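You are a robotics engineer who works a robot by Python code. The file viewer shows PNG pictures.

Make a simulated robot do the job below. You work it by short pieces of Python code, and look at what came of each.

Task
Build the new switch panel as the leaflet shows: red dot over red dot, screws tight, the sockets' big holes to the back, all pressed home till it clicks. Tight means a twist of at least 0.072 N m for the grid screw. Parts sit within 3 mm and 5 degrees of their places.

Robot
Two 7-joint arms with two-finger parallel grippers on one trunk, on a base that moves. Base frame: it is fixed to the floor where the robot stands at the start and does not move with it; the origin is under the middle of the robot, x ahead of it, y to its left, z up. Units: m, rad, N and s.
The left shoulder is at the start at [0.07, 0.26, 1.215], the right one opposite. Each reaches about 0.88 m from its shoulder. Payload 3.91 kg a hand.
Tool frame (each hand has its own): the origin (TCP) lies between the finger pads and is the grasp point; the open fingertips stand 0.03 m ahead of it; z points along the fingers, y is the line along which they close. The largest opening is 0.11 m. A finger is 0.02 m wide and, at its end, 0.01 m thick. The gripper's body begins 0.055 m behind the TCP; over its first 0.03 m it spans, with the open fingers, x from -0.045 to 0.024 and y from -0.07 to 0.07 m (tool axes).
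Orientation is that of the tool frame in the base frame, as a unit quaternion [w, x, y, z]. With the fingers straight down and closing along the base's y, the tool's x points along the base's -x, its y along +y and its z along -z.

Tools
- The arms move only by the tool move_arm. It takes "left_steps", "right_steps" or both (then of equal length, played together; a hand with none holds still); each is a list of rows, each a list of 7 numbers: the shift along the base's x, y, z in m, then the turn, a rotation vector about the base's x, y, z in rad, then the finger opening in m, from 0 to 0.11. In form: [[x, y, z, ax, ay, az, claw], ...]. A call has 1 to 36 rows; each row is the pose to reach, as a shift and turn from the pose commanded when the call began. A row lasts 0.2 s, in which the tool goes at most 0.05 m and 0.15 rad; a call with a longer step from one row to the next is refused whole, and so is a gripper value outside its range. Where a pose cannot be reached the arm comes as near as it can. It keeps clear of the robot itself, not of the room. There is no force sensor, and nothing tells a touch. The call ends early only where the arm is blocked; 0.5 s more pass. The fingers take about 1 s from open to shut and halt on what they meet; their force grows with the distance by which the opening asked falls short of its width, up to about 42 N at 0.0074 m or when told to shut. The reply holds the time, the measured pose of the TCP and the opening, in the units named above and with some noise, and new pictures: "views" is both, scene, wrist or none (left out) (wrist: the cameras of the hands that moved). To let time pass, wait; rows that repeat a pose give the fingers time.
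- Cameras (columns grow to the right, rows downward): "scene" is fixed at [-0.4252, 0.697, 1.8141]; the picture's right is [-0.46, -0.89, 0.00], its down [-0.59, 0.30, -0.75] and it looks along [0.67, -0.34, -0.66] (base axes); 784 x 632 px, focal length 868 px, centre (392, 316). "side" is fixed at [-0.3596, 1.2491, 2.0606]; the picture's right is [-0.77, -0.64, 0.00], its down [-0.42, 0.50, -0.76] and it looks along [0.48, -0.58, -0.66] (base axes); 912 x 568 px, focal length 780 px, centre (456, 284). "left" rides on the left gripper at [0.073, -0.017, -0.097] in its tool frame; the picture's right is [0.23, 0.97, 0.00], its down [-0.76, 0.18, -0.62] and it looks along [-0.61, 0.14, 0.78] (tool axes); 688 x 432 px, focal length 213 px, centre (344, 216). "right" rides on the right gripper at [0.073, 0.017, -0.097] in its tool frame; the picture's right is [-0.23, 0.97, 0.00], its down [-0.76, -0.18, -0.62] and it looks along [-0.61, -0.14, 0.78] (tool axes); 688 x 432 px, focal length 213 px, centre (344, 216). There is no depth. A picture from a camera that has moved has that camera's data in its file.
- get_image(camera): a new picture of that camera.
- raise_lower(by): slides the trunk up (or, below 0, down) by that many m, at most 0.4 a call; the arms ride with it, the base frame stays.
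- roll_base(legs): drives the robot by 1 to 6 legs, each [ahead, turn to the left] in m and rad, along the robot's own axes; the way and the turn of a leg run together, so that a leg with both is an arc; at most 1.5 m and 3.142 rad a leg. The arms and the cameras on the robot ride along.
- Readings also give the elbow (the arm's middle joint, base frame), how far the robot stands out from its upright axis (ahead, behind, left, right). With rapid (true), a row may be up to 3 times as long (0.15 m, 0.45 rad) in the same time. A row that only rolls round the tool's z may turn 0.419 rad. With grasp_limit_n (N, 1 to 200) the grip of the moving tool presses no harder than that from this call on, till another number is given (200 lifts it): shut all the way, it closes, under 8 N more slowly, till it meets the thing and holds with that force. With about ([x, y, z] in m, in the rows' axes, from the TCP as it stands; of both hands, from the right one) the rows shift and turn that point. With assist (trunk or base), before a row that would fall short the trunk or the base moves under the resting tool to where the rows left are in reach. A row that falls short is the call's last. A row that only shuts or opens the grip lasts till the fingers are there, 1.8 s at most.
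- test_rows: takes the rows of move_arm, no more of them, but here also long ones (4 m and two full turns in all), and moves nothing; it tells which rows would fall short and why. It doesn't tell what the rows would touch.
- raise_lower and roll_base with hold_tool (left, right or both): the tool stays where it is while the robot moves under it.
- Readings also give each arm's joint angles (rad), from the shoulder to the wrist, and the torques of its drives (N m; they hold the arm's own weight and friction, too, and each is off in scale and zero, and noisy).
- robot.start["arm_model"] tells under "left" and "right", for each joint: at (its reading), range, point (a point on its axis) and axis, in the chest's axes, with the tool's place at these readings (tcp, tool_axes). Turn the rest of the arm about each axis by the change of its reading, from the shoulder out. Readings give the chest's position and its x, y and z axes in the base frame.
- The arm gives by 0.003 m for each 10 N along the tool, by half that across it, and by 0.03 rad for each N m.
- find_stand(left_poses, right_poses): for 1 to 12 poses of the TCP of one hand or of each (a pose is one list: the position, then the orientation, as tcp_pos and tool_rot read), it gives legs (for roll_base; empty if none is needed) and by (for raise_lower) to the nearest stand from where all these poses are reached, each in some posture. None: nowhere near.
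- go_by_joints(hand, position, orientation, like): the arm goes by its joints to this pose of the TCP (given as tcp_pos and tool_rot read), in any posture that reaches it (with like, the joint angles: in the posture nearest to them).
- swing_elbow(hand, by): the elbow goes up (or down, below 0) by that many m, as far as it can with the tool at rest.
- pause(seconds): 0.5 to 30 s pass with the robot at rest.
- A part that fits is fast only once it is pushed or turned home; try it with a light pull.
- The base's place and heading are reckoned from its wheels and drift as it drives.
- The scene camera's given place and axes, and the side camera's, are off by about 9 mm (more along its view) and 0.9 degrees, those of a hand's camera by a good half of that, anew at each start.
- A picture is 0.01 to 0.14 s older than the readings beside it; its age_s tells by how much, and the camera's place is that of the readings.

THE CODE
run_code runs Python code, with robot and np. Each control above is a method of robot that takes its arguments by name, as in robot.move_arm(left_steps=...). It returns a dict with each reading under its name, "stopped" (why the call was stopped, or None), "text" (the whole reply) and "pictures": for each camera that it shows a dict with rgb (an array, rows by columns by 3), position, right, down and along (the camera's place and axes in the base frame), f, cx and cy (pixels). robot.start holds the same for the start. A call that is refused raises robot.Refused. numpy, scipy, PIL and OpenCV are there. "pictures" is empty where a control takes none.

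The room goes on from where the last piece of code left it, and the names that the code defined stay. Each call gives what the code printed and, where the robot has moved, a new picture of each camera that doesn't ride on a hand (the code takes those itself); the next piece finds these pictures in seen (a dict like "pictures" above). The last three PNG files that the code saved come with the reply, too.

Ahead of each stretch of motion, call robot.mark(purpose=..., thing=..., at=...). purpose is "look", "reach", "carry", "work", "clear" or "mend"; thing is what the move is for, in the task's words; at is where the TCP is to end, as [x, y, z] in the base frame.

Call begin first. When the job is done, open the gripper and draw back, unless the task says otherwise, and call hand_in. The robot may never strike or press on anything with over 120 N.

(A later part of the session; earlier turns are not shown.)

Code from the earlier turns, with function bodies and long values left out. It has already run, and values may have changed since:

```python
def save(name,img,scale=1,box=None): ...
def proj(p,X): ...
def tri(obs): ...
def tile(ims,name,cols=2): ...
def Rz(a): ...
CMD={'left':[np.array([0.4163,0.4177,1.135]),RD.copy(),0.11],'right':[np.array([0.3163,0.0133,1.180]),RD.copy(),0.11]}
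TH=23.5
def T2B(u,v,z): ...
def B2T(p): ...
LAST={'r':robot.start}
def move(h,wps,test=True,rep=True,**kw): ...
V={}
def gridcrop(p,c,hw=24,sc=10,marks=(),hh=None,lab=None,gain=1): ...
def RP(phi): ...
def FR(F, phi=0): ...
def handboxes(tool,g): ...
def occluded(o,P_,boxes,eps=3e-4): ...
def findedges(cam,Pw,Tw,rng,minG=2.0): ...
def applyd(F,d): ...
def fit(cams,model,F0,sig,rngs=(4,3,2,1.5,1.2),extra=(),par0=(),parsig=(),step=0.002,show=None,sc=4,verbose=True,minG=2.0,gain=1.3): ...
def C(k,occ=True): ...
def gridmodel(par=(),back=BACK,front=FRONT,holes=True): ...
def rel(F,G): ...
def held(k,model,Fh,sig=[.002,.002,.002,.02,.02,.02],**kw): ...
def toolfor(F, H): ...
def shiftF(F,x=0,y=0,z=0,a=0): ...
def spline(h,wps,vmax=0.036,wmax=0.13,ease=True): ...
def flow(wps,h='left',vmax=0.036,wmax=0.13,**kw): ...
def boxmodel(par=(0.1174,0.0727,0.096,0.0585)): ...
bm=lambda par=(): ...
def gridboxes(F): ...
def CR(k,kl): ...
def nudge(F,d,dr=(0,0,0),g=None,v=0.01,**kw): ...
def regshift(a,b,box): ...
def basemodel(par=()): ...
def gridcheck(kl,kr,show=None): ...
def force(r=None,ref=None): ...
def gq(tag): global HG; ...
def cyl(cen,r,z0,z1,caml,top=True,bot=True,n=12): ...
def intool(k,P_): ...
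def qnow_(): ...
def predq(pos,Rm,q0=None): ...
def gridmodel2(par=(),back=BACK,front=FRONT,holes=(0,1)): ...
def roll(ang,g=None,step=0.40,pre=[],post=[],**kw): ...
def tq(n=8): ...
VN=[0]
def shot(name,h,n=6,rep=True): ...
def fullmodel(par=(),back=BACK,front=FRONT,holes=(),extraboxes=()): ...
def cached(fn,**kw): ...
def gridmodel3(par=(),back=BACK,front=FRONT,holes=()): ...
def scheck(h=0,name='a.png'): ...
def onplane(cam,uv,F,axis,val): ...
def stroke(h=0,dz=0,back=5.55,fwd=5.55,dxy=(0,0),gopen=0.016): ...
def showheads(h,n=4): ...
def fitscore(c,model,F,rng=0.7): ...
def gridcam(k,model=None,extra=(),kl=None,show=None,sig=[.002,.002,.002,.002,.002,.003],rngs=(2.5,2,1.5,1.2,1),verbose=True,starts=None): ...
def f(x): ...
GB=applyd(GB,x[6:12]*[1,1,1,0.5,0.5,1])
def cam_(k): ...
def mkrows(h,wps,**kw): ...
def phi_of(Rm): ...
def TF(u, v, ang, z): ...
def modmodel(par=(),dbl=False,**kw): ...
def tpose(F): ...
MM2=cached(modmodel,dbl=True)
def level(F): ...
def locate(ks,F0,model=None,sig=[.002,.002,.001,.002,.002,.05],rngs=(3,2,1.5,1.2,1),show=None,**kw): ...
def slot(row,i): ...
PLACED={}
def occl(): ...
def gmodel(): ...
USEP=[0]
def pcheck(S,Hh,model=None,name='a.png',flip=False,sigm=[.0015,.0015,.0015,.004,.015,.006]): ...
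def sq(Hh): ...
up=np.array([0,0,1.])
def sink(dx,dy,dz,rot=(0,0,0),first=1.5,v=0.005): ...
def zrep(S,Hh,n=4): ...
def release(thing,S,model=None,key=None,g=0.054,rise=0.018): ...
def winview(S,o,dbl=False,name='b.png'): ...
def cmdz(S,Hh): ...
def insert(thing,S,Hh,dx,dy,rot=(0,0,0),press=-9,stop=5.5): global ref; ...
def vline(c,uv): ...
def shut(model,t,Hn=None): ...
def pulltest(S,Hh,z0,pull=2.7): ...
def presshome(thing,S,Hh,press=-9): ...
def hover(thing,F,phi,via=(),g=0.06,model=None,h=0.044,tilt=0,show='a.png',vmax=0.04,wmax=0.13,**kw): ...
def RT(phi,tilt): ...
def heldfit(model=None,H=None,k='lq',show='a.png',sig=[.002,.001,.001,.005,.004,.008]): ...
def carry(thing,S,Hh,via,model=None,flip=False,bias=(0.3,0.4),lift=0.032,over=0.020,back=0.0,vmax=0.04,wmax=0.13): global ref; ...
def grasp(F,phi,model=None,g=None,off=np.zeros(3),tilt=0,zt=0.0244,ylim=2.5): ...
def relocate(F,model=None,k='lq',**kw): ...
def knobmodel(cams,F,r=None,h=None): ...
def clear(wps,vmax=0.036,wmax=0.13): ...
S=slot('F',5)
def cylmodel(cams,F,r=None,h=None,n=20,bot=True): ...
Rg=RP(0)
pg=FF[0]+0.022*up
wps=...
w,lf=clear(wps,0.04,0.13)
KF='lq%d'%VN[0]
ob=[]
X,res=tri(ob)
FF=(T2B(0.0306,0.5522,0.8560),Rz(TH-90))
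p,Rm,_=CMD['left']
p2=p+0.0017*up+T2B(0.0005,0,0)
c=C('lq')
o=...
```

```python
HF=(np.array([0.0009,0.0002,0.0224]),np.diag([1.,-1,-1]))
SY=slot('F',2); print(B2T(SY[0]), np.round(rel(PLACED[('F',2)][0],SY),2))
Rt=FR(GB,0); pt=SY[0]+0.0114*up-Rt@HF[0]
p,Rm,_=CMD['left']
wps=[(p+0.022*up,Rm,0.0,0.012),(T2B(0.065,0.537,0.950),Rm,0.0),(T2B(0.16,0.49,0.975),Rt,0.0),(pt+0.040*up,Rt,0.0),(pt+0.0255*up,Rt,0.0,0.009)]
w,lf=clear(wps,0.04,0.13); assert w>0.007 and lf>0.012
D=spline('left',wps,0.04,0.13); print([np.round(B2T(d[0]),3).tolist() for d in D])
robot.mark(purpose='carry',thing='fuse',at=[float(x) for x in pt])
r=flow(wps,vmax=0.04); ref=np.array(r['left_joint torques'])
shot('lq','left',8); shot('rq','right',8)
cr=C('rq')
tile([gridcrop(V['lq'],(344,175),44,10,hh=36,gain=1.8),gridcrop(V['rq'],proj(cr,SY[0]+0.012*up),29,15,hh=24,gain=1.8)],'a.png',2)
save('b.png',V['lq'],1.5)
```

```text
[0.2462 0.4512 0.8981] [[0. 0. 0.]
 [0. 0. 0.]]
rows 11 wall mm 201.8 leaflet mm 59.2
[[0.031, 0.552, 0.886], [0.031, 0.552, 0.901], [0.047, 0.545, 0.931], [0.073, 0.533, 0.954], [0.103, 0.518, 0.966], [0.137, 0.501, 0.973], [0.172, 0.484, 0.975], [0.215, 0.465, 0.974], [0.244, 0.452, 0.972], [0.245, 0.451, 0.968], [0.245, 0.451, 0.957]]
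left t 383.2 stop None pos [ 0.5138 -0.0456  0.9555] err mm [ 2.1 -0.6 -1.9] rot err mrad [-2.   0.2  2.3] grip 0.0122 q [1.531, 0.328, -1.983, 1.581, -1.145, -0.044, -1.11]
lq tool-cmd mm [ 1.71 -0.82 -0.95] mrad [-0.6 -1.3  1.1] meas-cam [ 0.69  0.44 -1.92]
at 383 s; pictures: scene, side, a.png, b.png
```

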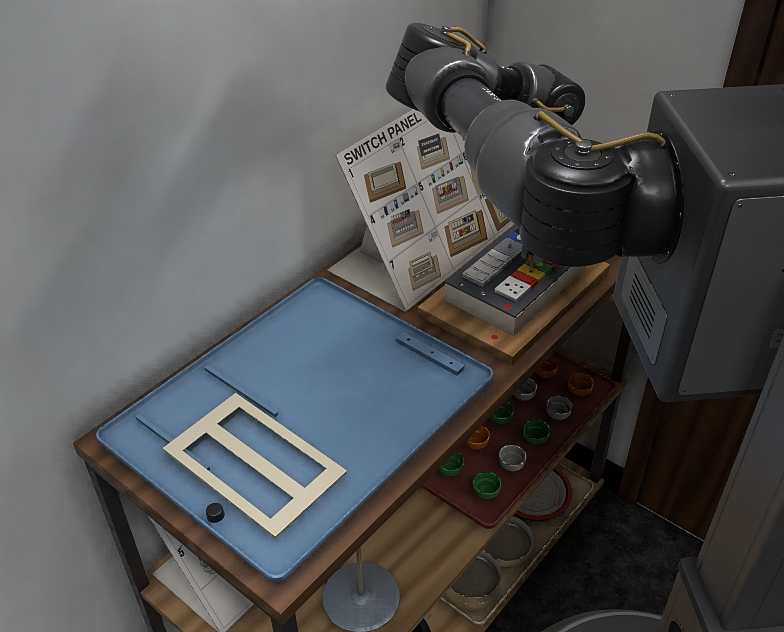

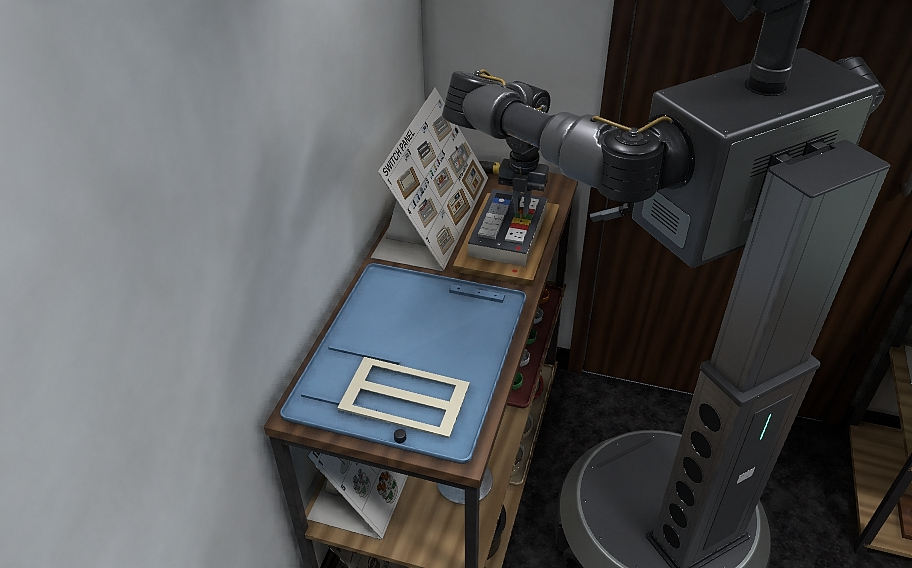

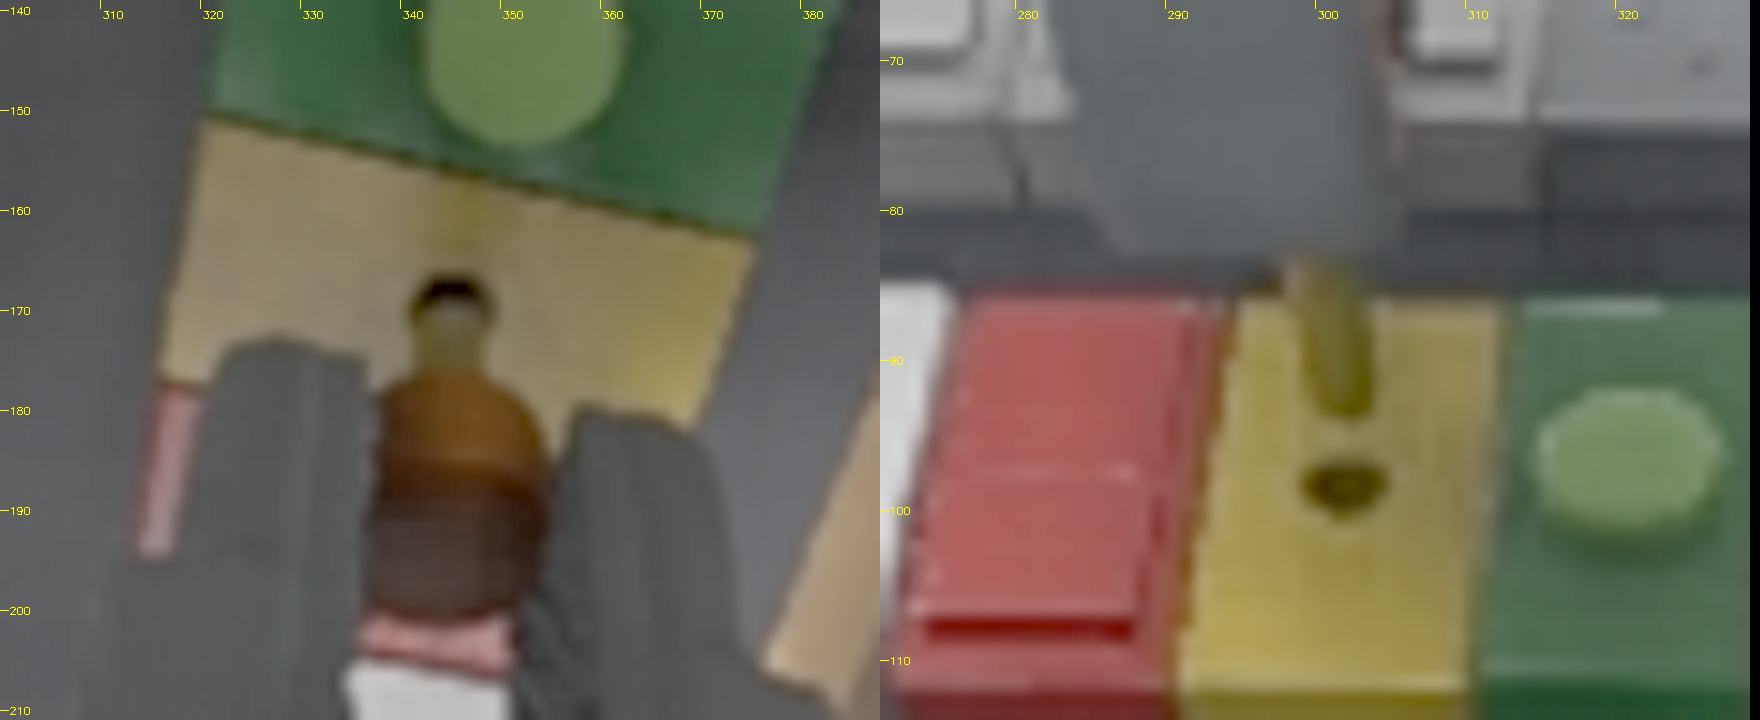

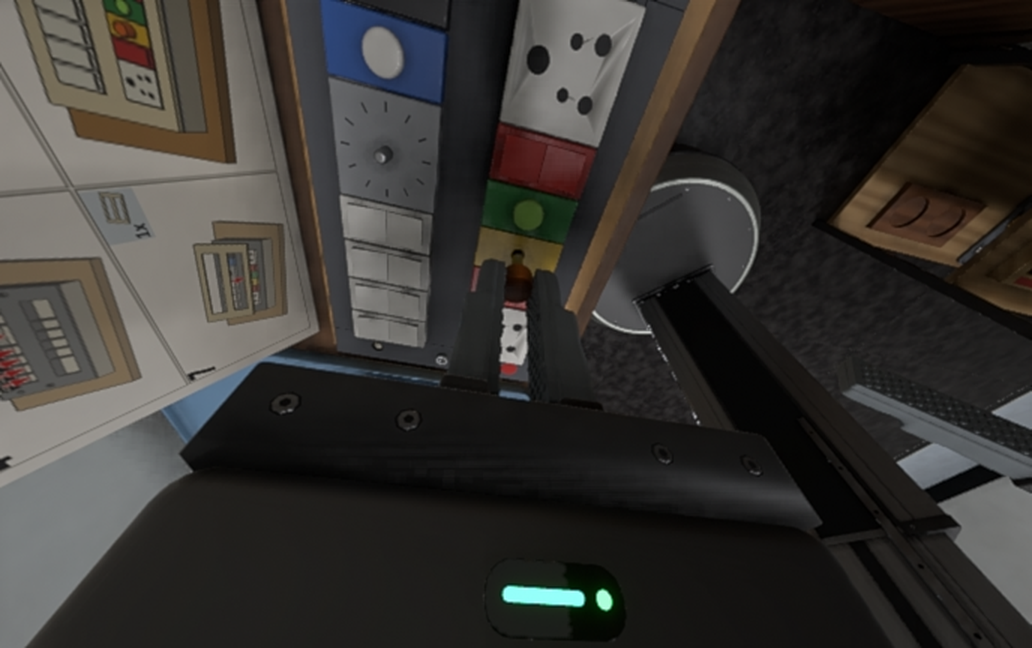

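```python
USEP[0]=1
def bothcams(extra=()):
    gm=gmodel(); ex=occl()+list(extra)
    ex=[(F,np.array(lo)+.0004,np.array(hi)-.0004) for F,lo,hi in occl()]+list(extra)
    cl=gridcam('lq',model=gm,extra=ex,rngs=(3,2.5,2,1.5,1.2,1),show='b.png'); cr=gridcam('rq',kl='lq',model=gm,extra=ex,rngs=(2.5,2,1.5,1.2,1),sig=[.002,.001,.001,.002,.002,.003],show='c.png')
    return cl,cr
cl,cr=bothcams()
G_=lambda X:np.round(GB[1].T@(X-SY[0])*1e3,2)
Xh,res=tri([(cl,np.array((345.2,170.4))),(cr,np.array((301.9,98.4)))]); print('hole',G_(Xh),res, proj(cl,SY[0]),proj(cr,SY[0]))
Xt,res=tri([(cl,np.array((344.9,171.9))),(cr,np.array((301.8,92.2)))]); print('tip',G_(Xt),res)
a,Ra=cl['tool']; print('tip in tool',np.round(Ra.T@(Xt-a)*1e3,2),'cap',G_(a+Ra@HF[0]))
print(np.round(GB[1].T@(cl['position']-SY[0])*1e3),np.round(GB[1].T@(cr['position']-SY[0])*1e3))
tile([gridcrop(V['lq'],(345,173),14,28,[proj(cl,SY[0])],gain=1.8),gridcrop(V['rq'],(302,93),14,28,[proj(cr,SY[0])],gain=1.8)],'a.png',2)
```

```text
lq grid seen at [ 0.72  0.58 -0.4  -1.69  0.25 -1.48] score 527
rq grid seen at [-0.03 -0.53  0.34 -1.16  3.37  1.33] score 757
hole [0.15 0.04 0.66] [array([-0. ,  0.1]), array([0., 0.])] [345.1877 170.2698] [301.9219  98.9475]
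tip [1.73 0.83 7.78] [array([-0.2,  0.7]), array([0.5, 0.2])]
tip in tool [ 1.8   0.07 50.9 ] cap [ 0.8   0.62 36.29]
[ 76.  18. 158.] [  55. -231.  178.]
at 383 s; pictures: b.png, c.png, a.png
```

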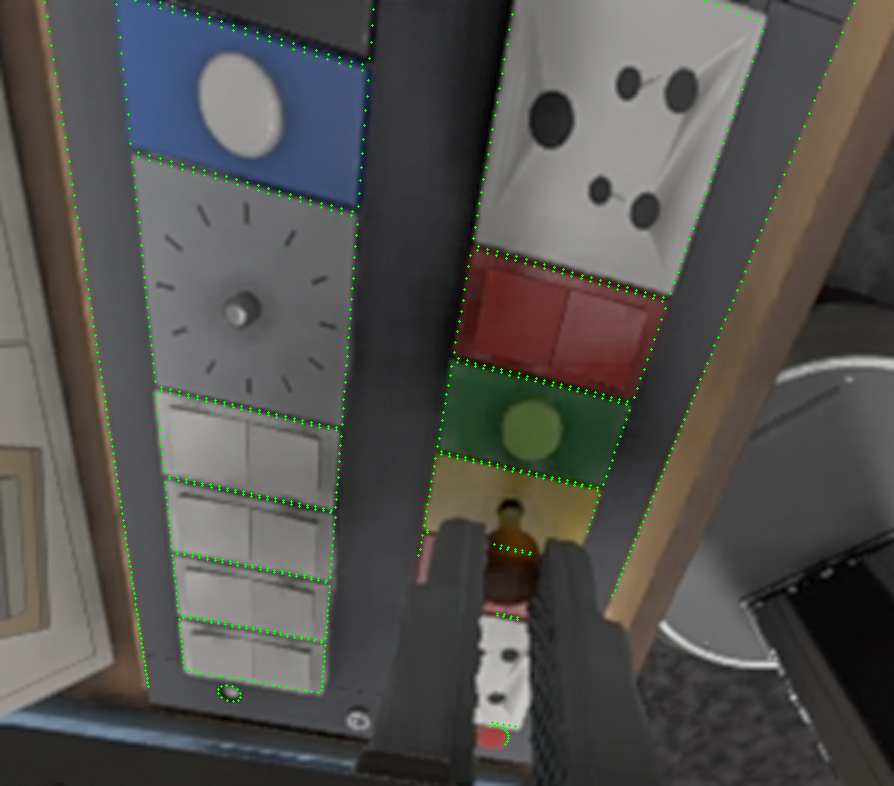

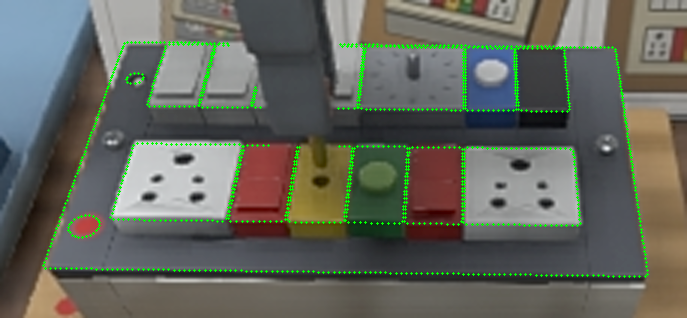

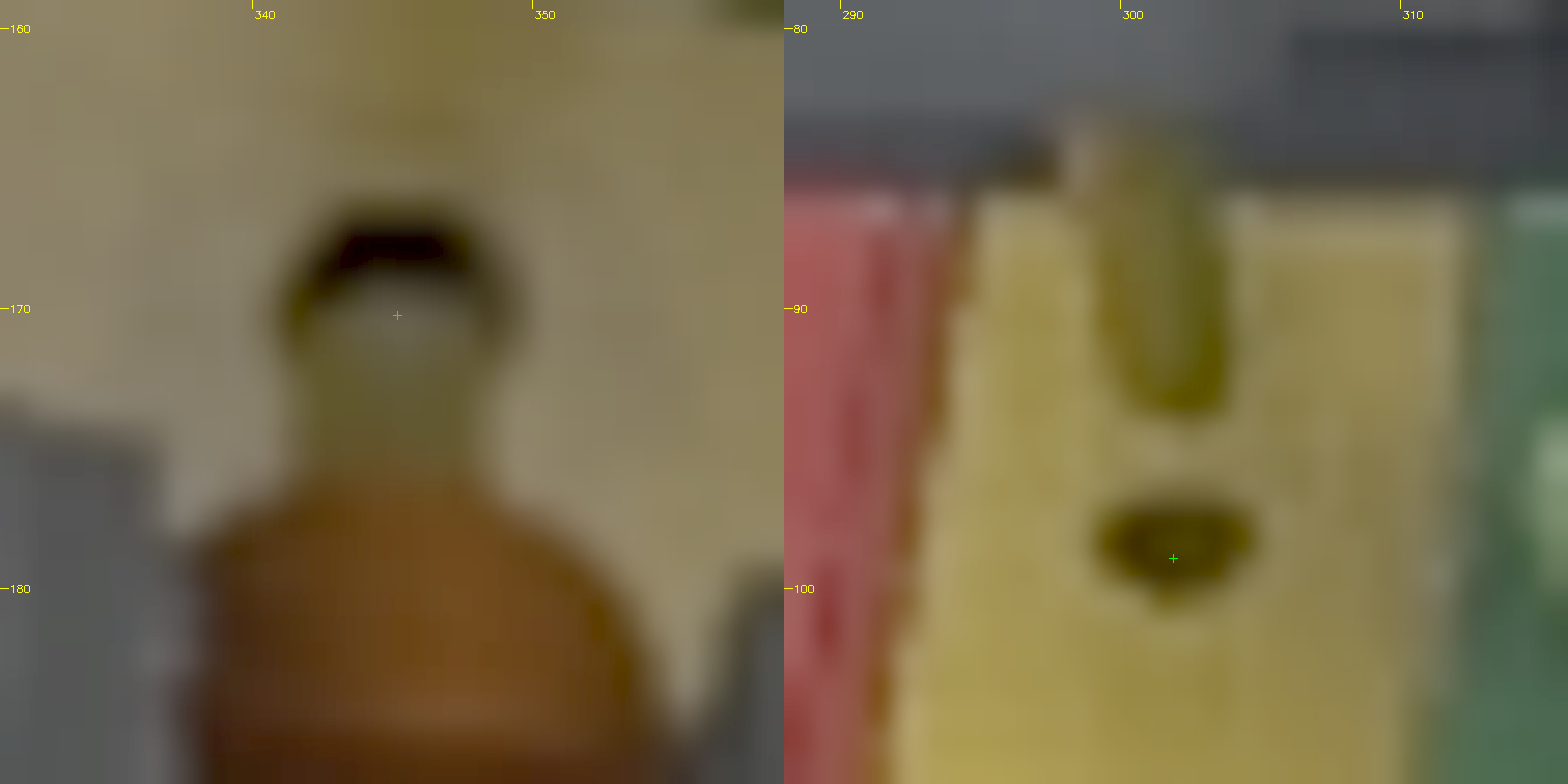

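```python
sink(-1.2,-0.6,5.5,v=0.005)
shot('lq','left',8); shot('rq','right',8); cl,cr=bothcams()
a,Ra=cl['tool']; TIP=np.array([0.0016,0.0001,0.0512]); print('tip',G_(a+Ra@TIP),'F',force(ref=ref))
tile([gridcrop(V['lq'],(345,173),14,28,[proj(cl,SY[0]),proj(cl,a+Ra@TIP)],gain=1.8),gridcrop(V['rq'],(302,93),14,28,[proj(cr,SY[0]),proj(cr,a+Ra@TIP)],gain=1.8)],'a.png',2)
import os; os.remove('b.png'); os.remove('c.png')
```

```text
left t 384.0 stop None pos [ 0.5102 -0.0446  0.9508] err mm [-0.5 -0.5 -1.1] rot err mrad [-0.3 -0.9  2.3] grip 0.0122 q [1.522, 0.328, -1.986, 1.581, -1.138, -0.052, -1.11]
lq tool-cmd mm [ 0.46 -0.12 -0.12] mrad [-2.4 -2.1  1. ] meas-cam [-1.98 -0.69 -1.98]
lq grid seen at [ 0.72 -0.18 -0.42 -2.86 -1.02 -1.57] score 487
rq grid seen at [-0.22 -0.62  0.47 -0.92  2.3   0.63] score 732
tip [-0.67  0.08  2.82] F [-0.3  0.8  1.8]
at 384 s; pictures: scene, side, a.png
```

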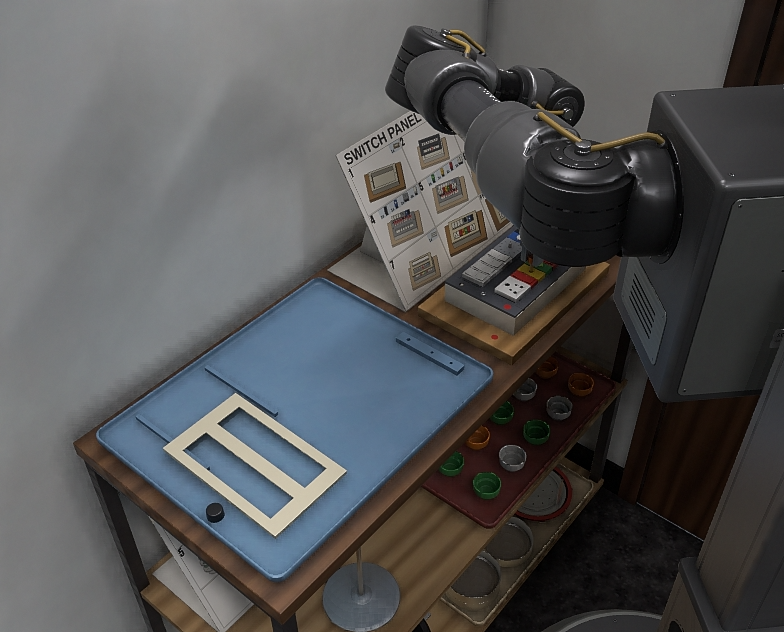

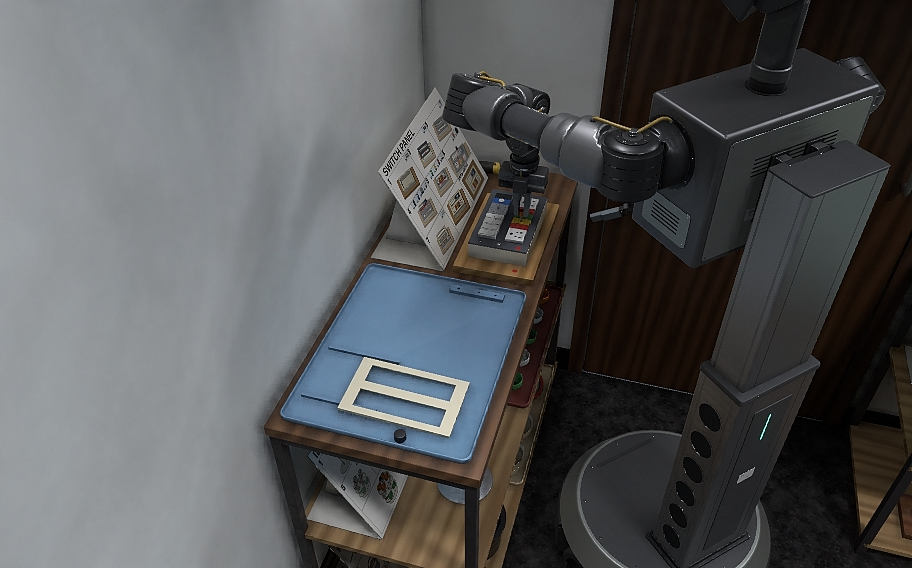

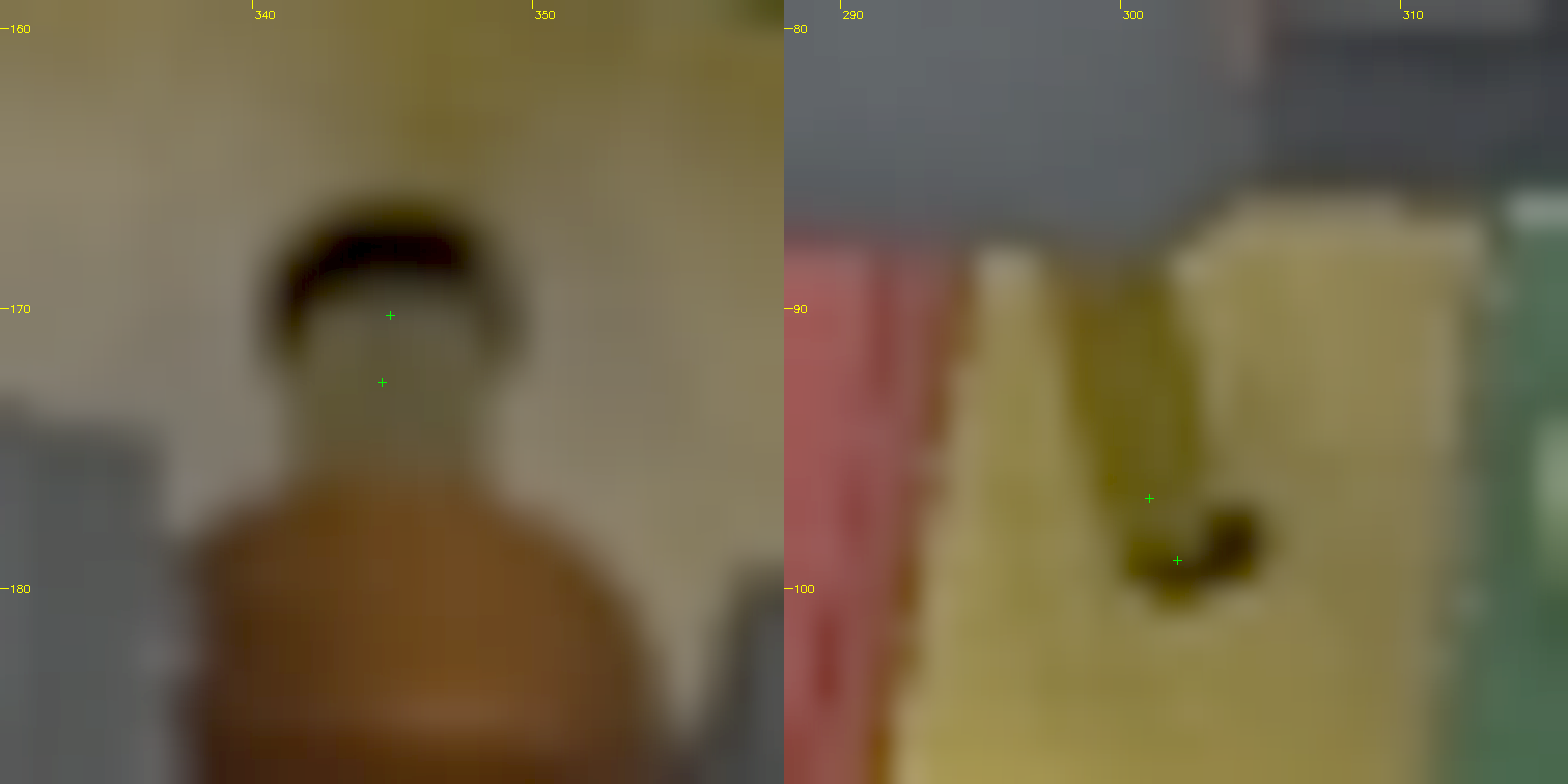

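```python
S=(SY[0]+0.0114*up,GB[1]); Hh=HF; print(cmdz(S,Hh))
sink(0.55,0,cmdz(S,Hh)-9,v=0.005); z=zrep(S,Hh,6); shot('rq','right',6)
tile([gridcrop(V['lq'],(345,178),22,18,gain=1.8),gridcrop(V['rq'],(302,93),22,18,gain=1.8)],'a.png',2)
```

```text
19.999985125744093
left t 385.0 stop None pos [ 0.5117 -0.0434  0.9414] err mm [0.7 1.2 0.5] rot err mrad [ 1.4 -2.   2.3] grip 0.0122 q [1.504, 0.323, -1.993, 1.56, -1.127, -0.063, -1.122]
  top read [-0.95  0.69 10.25] cmd [-0.62 -0.59  9.  ] F [0.  1.3 3.7] w 0.0122
at 385 s; pictures: scene, side, a.png
```

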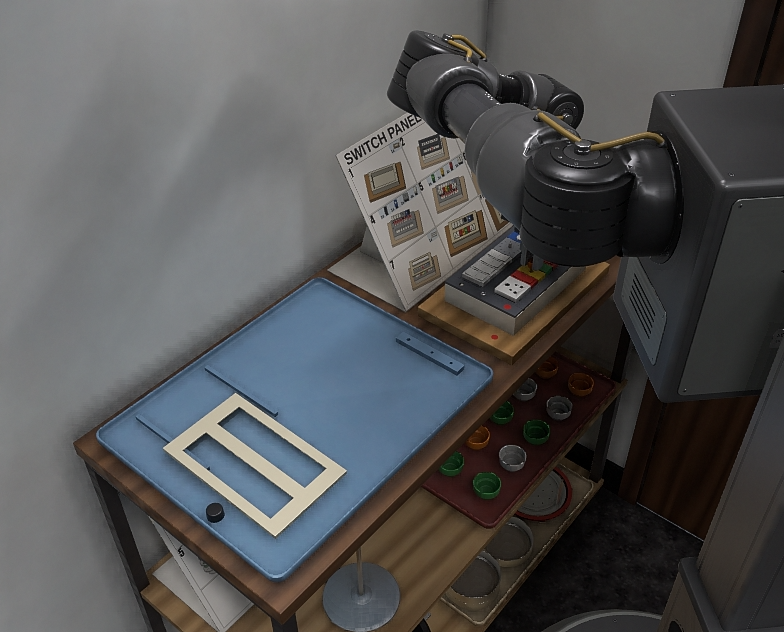

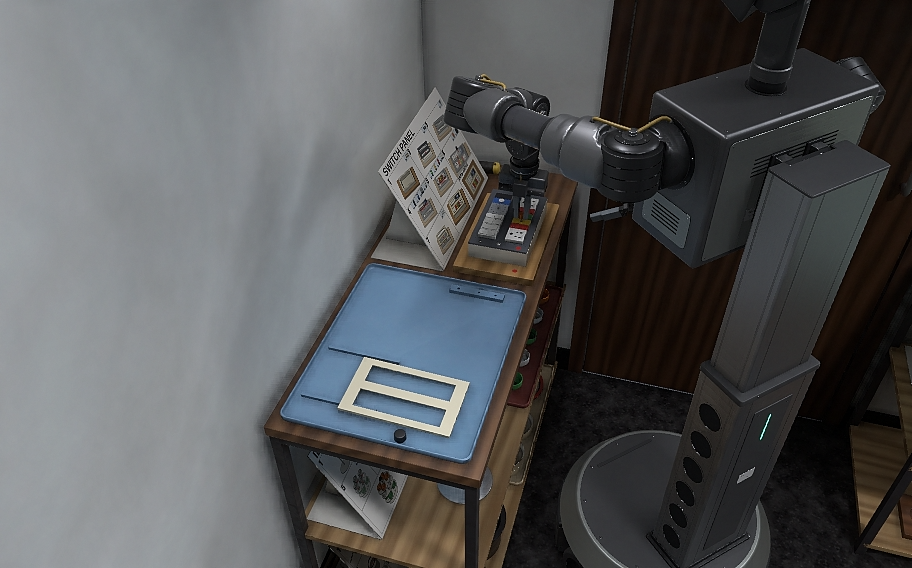

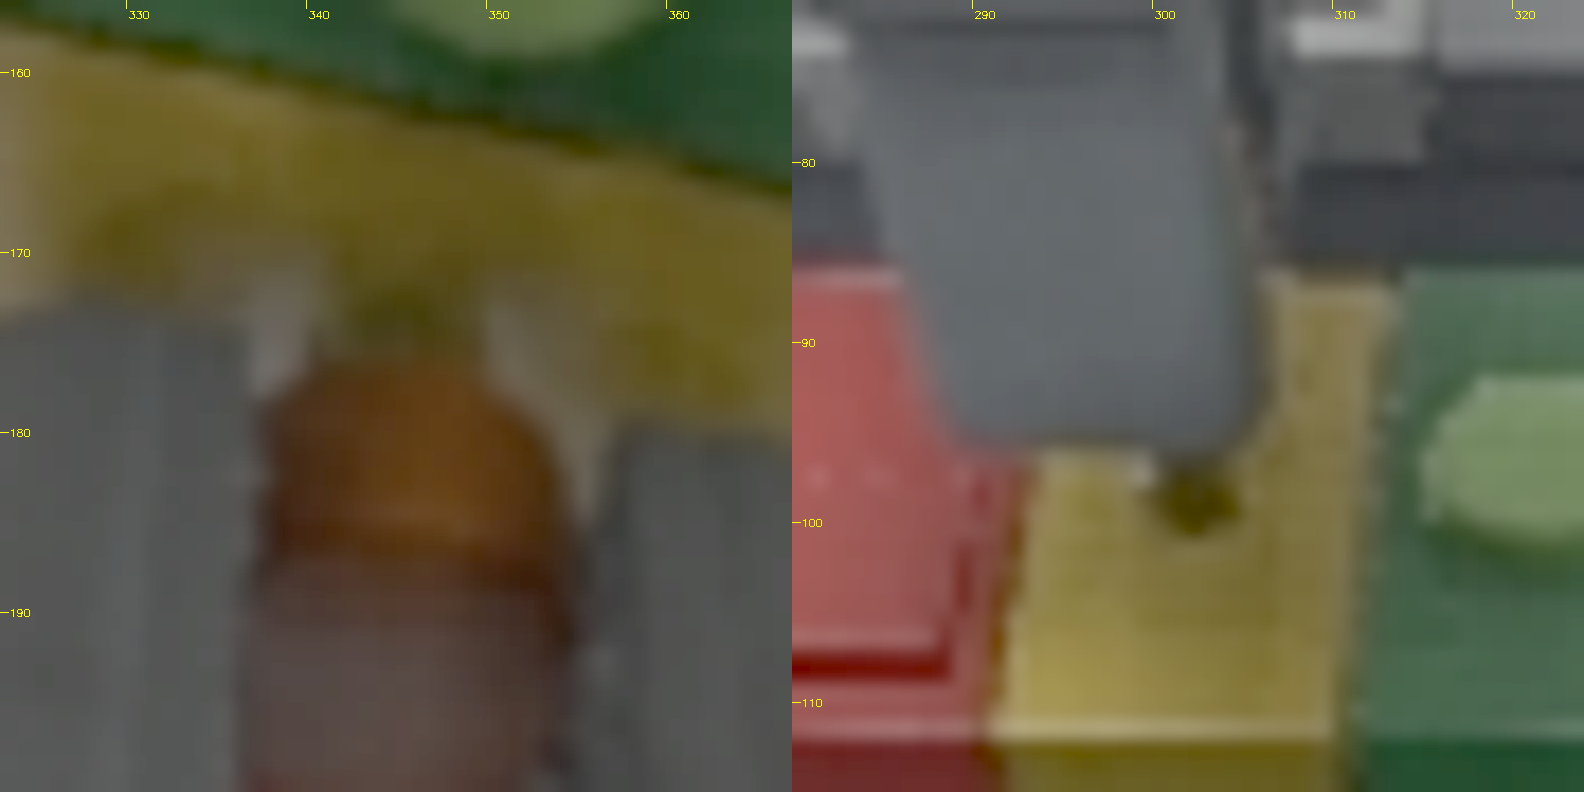

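```python
ref=np.array(LAST['r']['left_joint torques'])
robot.mark(purpose='work',thing='fuse',at=[float(x) for x in toolfor((S[0],CMD['left'][1]@Hh[1]),Hh)[0]])
nudge(GB,(0.3,0,-8-cmdz(S,Hh)),v=0.005,rep=False); z=zrep(S,Hh,8); shot('rq','right',6)
cl,cr=bothcams(); a,Ra=cl['tool']; print('cap top over face',G_(a+Ra@HF[0]),'tips',G_(a+Ra@np.array([0,0,.03])))
tile([gridcrop(V['lq'],(345,184),22,18,gain=1.8),gridcrop(V['rq'],(302,93),22,18,gain=1.8)],'a.png',2); os.remove('b.png'); os.remove('c.png')
```

```text
top read [-0.09  0.94 -2.01] cmd [-0.32 -0.59 -8.  ] F [ 0.3  2.2 11.8] w 0.0122
lq grid seen at [ 0.78  1.22 -0.64 -1.81  0.56 -2.79] score 457
rq grid seen at [-1.22 -1.14  0.01 -1.48  3.53 -1.58] score 685
cap top over face [-0.77 -0.34  9.96] tips [-1.66 -0.07  2.36]
at 386 s; pictures: scene, side, a.png
```

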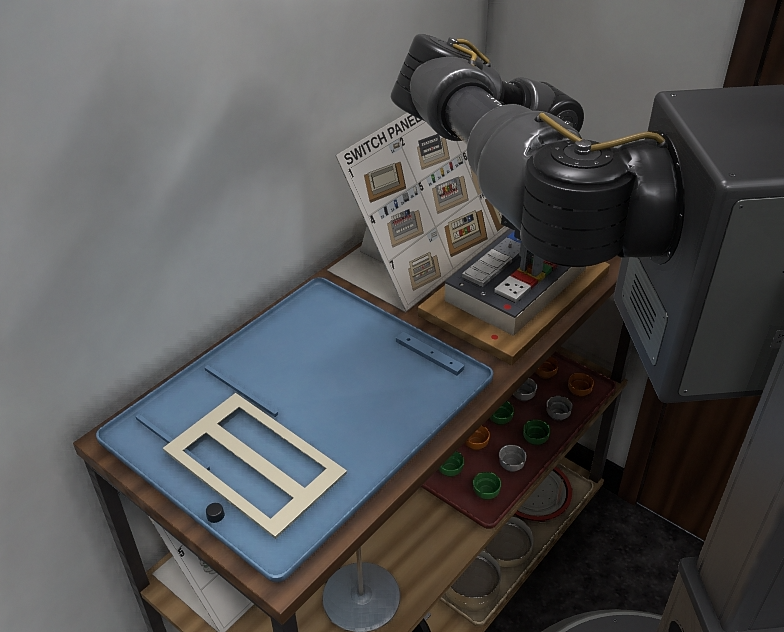

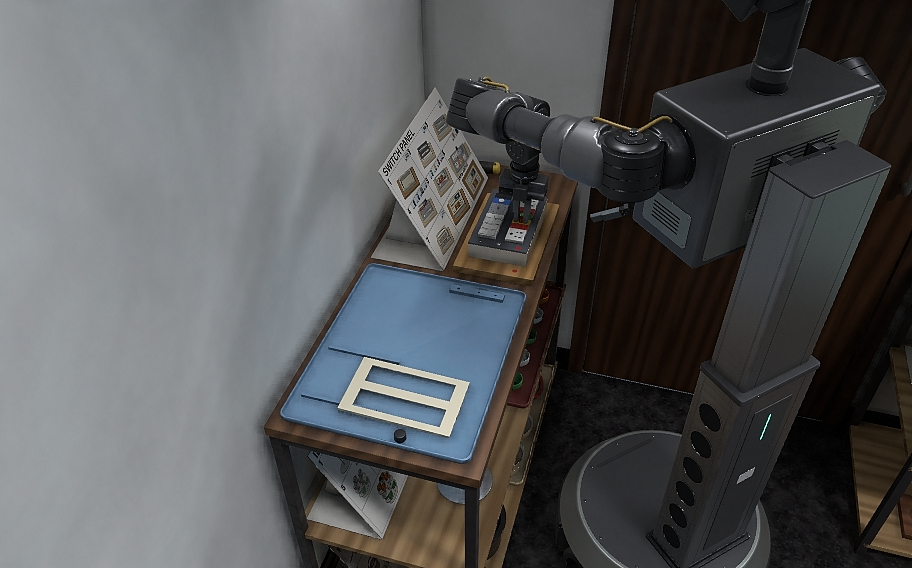

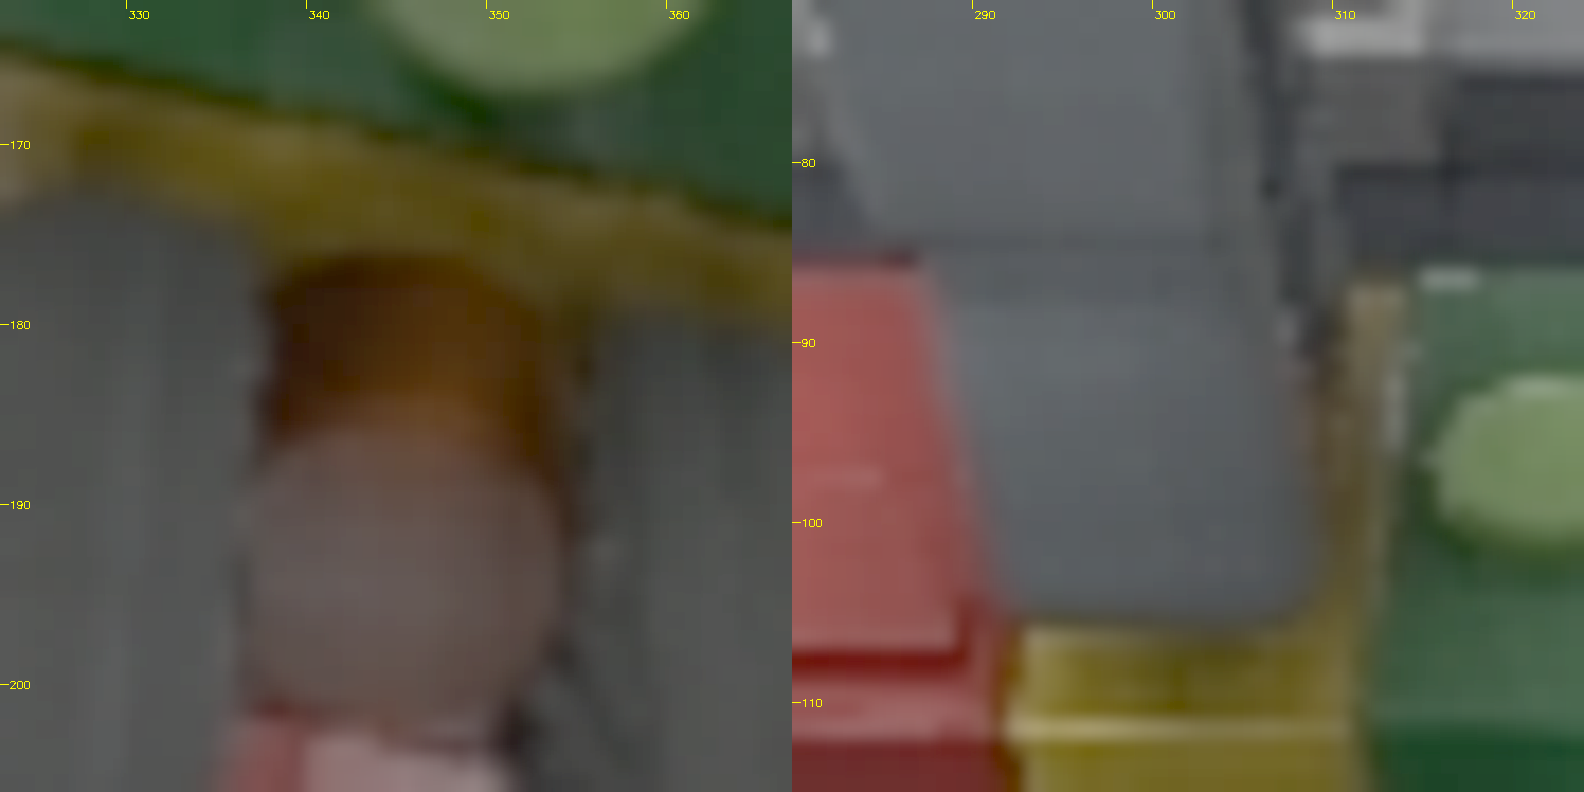

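```python
nudge(GB,(0,0,-11.5-cmdz(S,Hh)),v=0.005,rep=False); z=zrep(S,Hh,8); kp='lq%d'%VN[0]
shot('rq','right',6); cl,cr=bothcams(); a,Ra=cl['tool']; print('cap top over face',G_(a+Ra@HF[0]),'tips',G_(a+Ra@np.array([0,0,.03]))); kpr='rq%d'%VN[0]
z0=z[0]
nudge(GB,(0,0,z0+0.5+2.7-cmdz(S,Hh)),v=0.007,rep=False); z2=zrep(S,Hh,8); shot('rq','right',6)
cl,cr=bothcams(); a,Ra=cl['tool']; print('cap top over face',G_(a+Ra@HF[0]),'tips',G_(a+Ra@np.array([0,0,.03])))
tile([gridcrop(V[kp],(345,184),22,14,gain=1.8,lab='pressed'),gridcrop(V['lq'],(345,184),22,14,gain=1.8,lab='pulled'),gridcrop(V[kpr],(302,96),22,14,gain=1.8),gridcrop(V['rq'],(302,96),22,14,gain=1.8)],'a.png',2); os.remove('b.png'); os.remove('c.png')
```

```text
top read [ 0.01  0.88 -2.17] cmd [ -0.32  -0.59 -11.5 ] F [ 0.8  4.  18.3] w 0.0122
lq grid seen at [ 0.83  1.21 -0.6  -1.35  0.34 -2.28] score 452
rq grid seen at [-0.79  0.65 -0.35  1.74  1.85 -0.04] score 662
cap top over face [-0.73 -0.37  9.79] tips [-1.61 -0.1   2.19]
  top read [ 0.32  0.76 -1.64] cmd [-0.32 -0.59  1.03] F [ 2.3 -0.2 -6.6] w 0.0122
lq grid seen at [ 1.07  1.   -0.58 -2.13  0.38 -2.54] score 456
rq grid seen at [-0.97 -1.44  0.54 -0.65  2.44 -1.56] score 645
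cap top over face [-0.65 -0.31 10.26] tips [-1.55 -0.08  2.66]
at 387 s; pictures: scene, side, a.png
```

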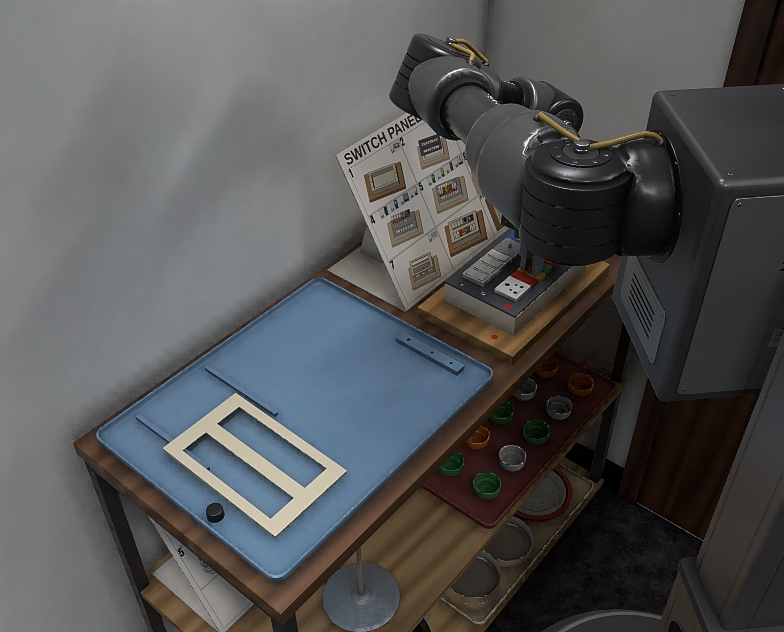

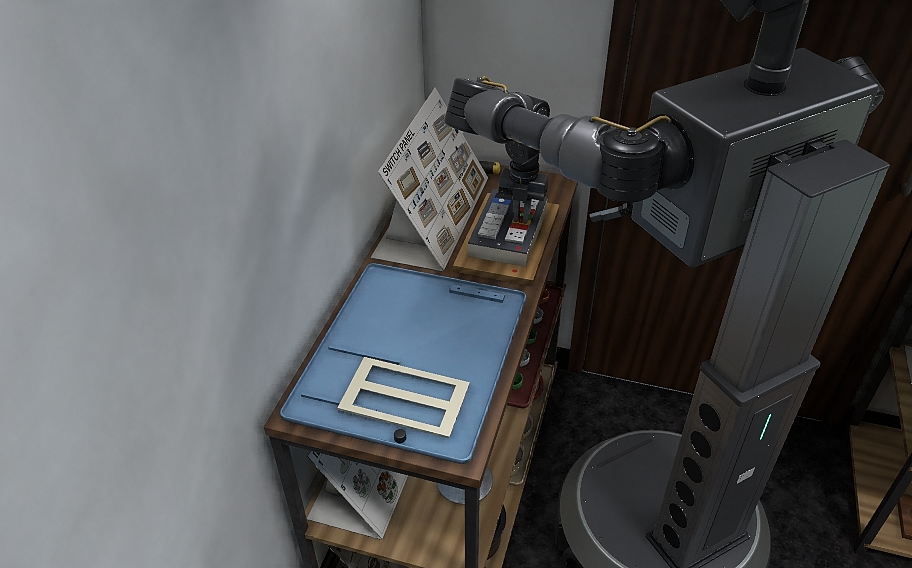

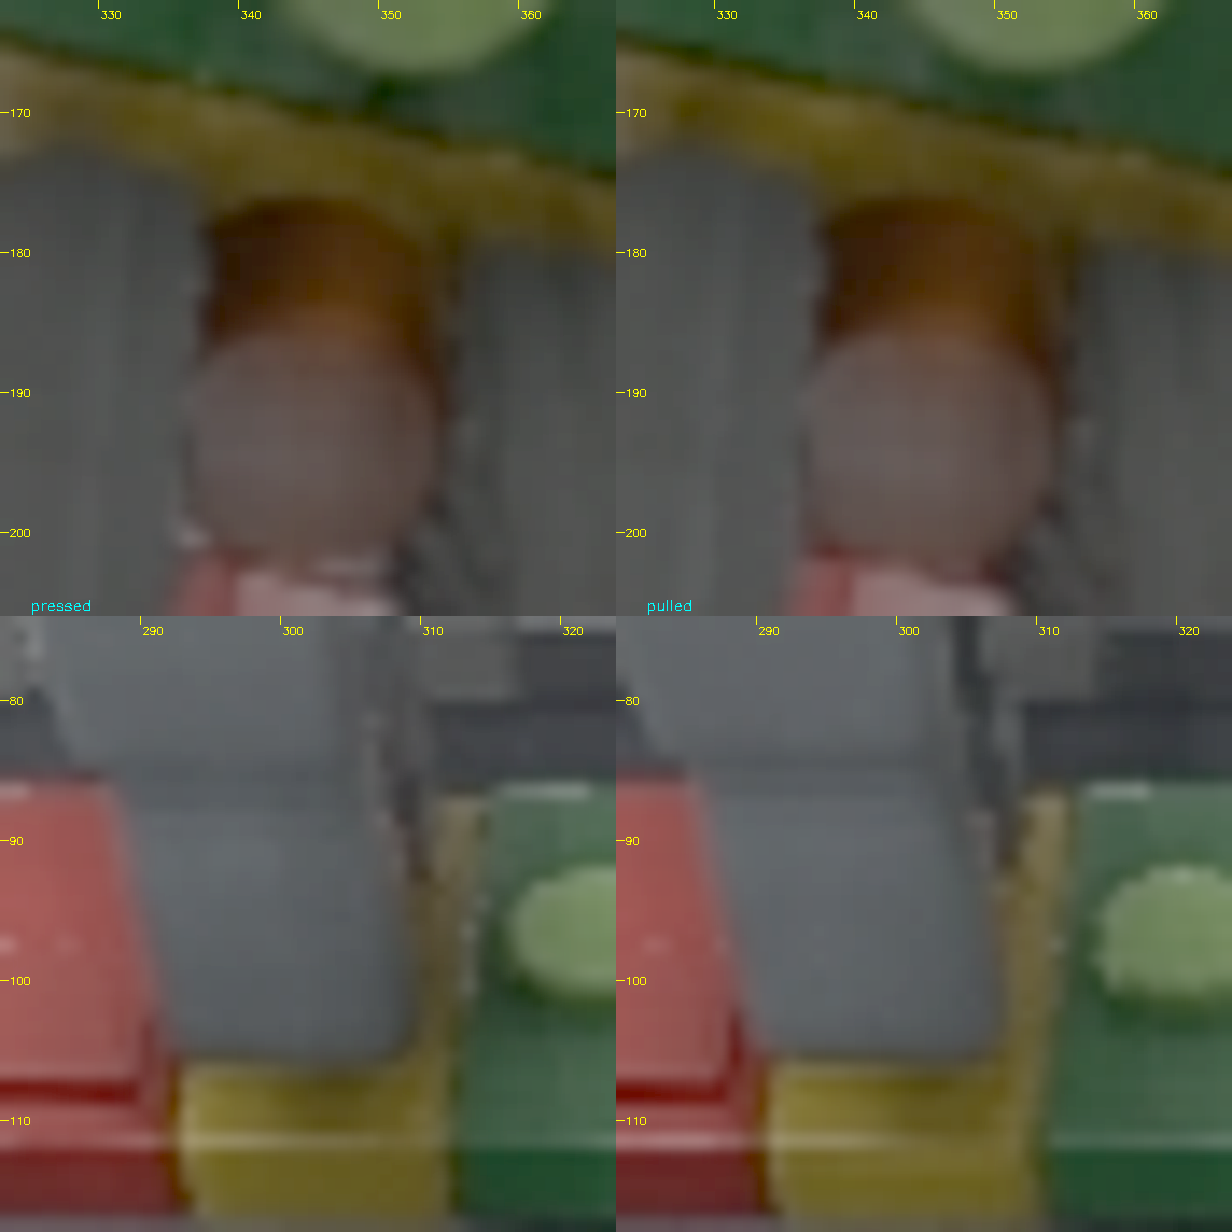

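```python
KN=T2B(-0.413,0.544,0.8395); FK=(KN,Rz(TH-90))
ks=[]
for k,p in V.items():
    if not isinstance(p,dict) or p.get('cam')!='left' or k in('lq',): continue
    try: c=C(k)
    except Exception as e: continue
    d=np.linalg.norm(c['position']-KN); z=(KN-c['position'])@c['along']; uv=proj(c,KN)
    if z>0 and 20<uv[0]<668 and 20<uv[1]<412 and z<0.22 and not occluded(c['position'],KN[None],c['occ'])[0]: print(k,round(d,3),round(z,3),np.round(uv,1),np.round(B2T(c['position']),3)); ks.append(k)
tile([gridcrop(V[k],proj(C(k),KN-0.005*up),36,5,gain=2.0,lab=k) for k in ks[:16]],'a.png',4)
print([ (j['range']) for j in robot.start['arm_model']['left']['joints']] if 'joints' in robot.start['arm_model']['left'] else robot.start['arm_model']['left'].keys())
```

```text
lq39 0.283 0.209 [538.1 222.3] [-0.321  0.758  1.   ]
lq40 0.275 0.195 [554.2 244.5] [-0.322  0.765  0.976]
lq41 0.275 0.195 [555.9 244. ] [-0.323  0.766  0.975]
lq69 0.181 0.157 [246.2 141.9] [-0.491  0.591  0.997]
lq70 0.166 0.142 [236.  149.9] [-0.49   0.591  0.979]
lq71 0.166 0.143 [235.4 150.2] [-0.49   0.591  0.979]
lq102 0.194 0.186 [405.7 192.3] [-0.493  0.464  0.998]
lq103 0.179 0.17 [411.7 204.1] [-0.492  0.464  0.978]
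lq104 0.178 0.17 [412. 204.] [-0.492  0.465  0.978]
dict_keys(['at', 'range', 'point', 'axis', 'slides', 'tcp', 'tool_axes'])
at 387 s; pictures: a.png
```

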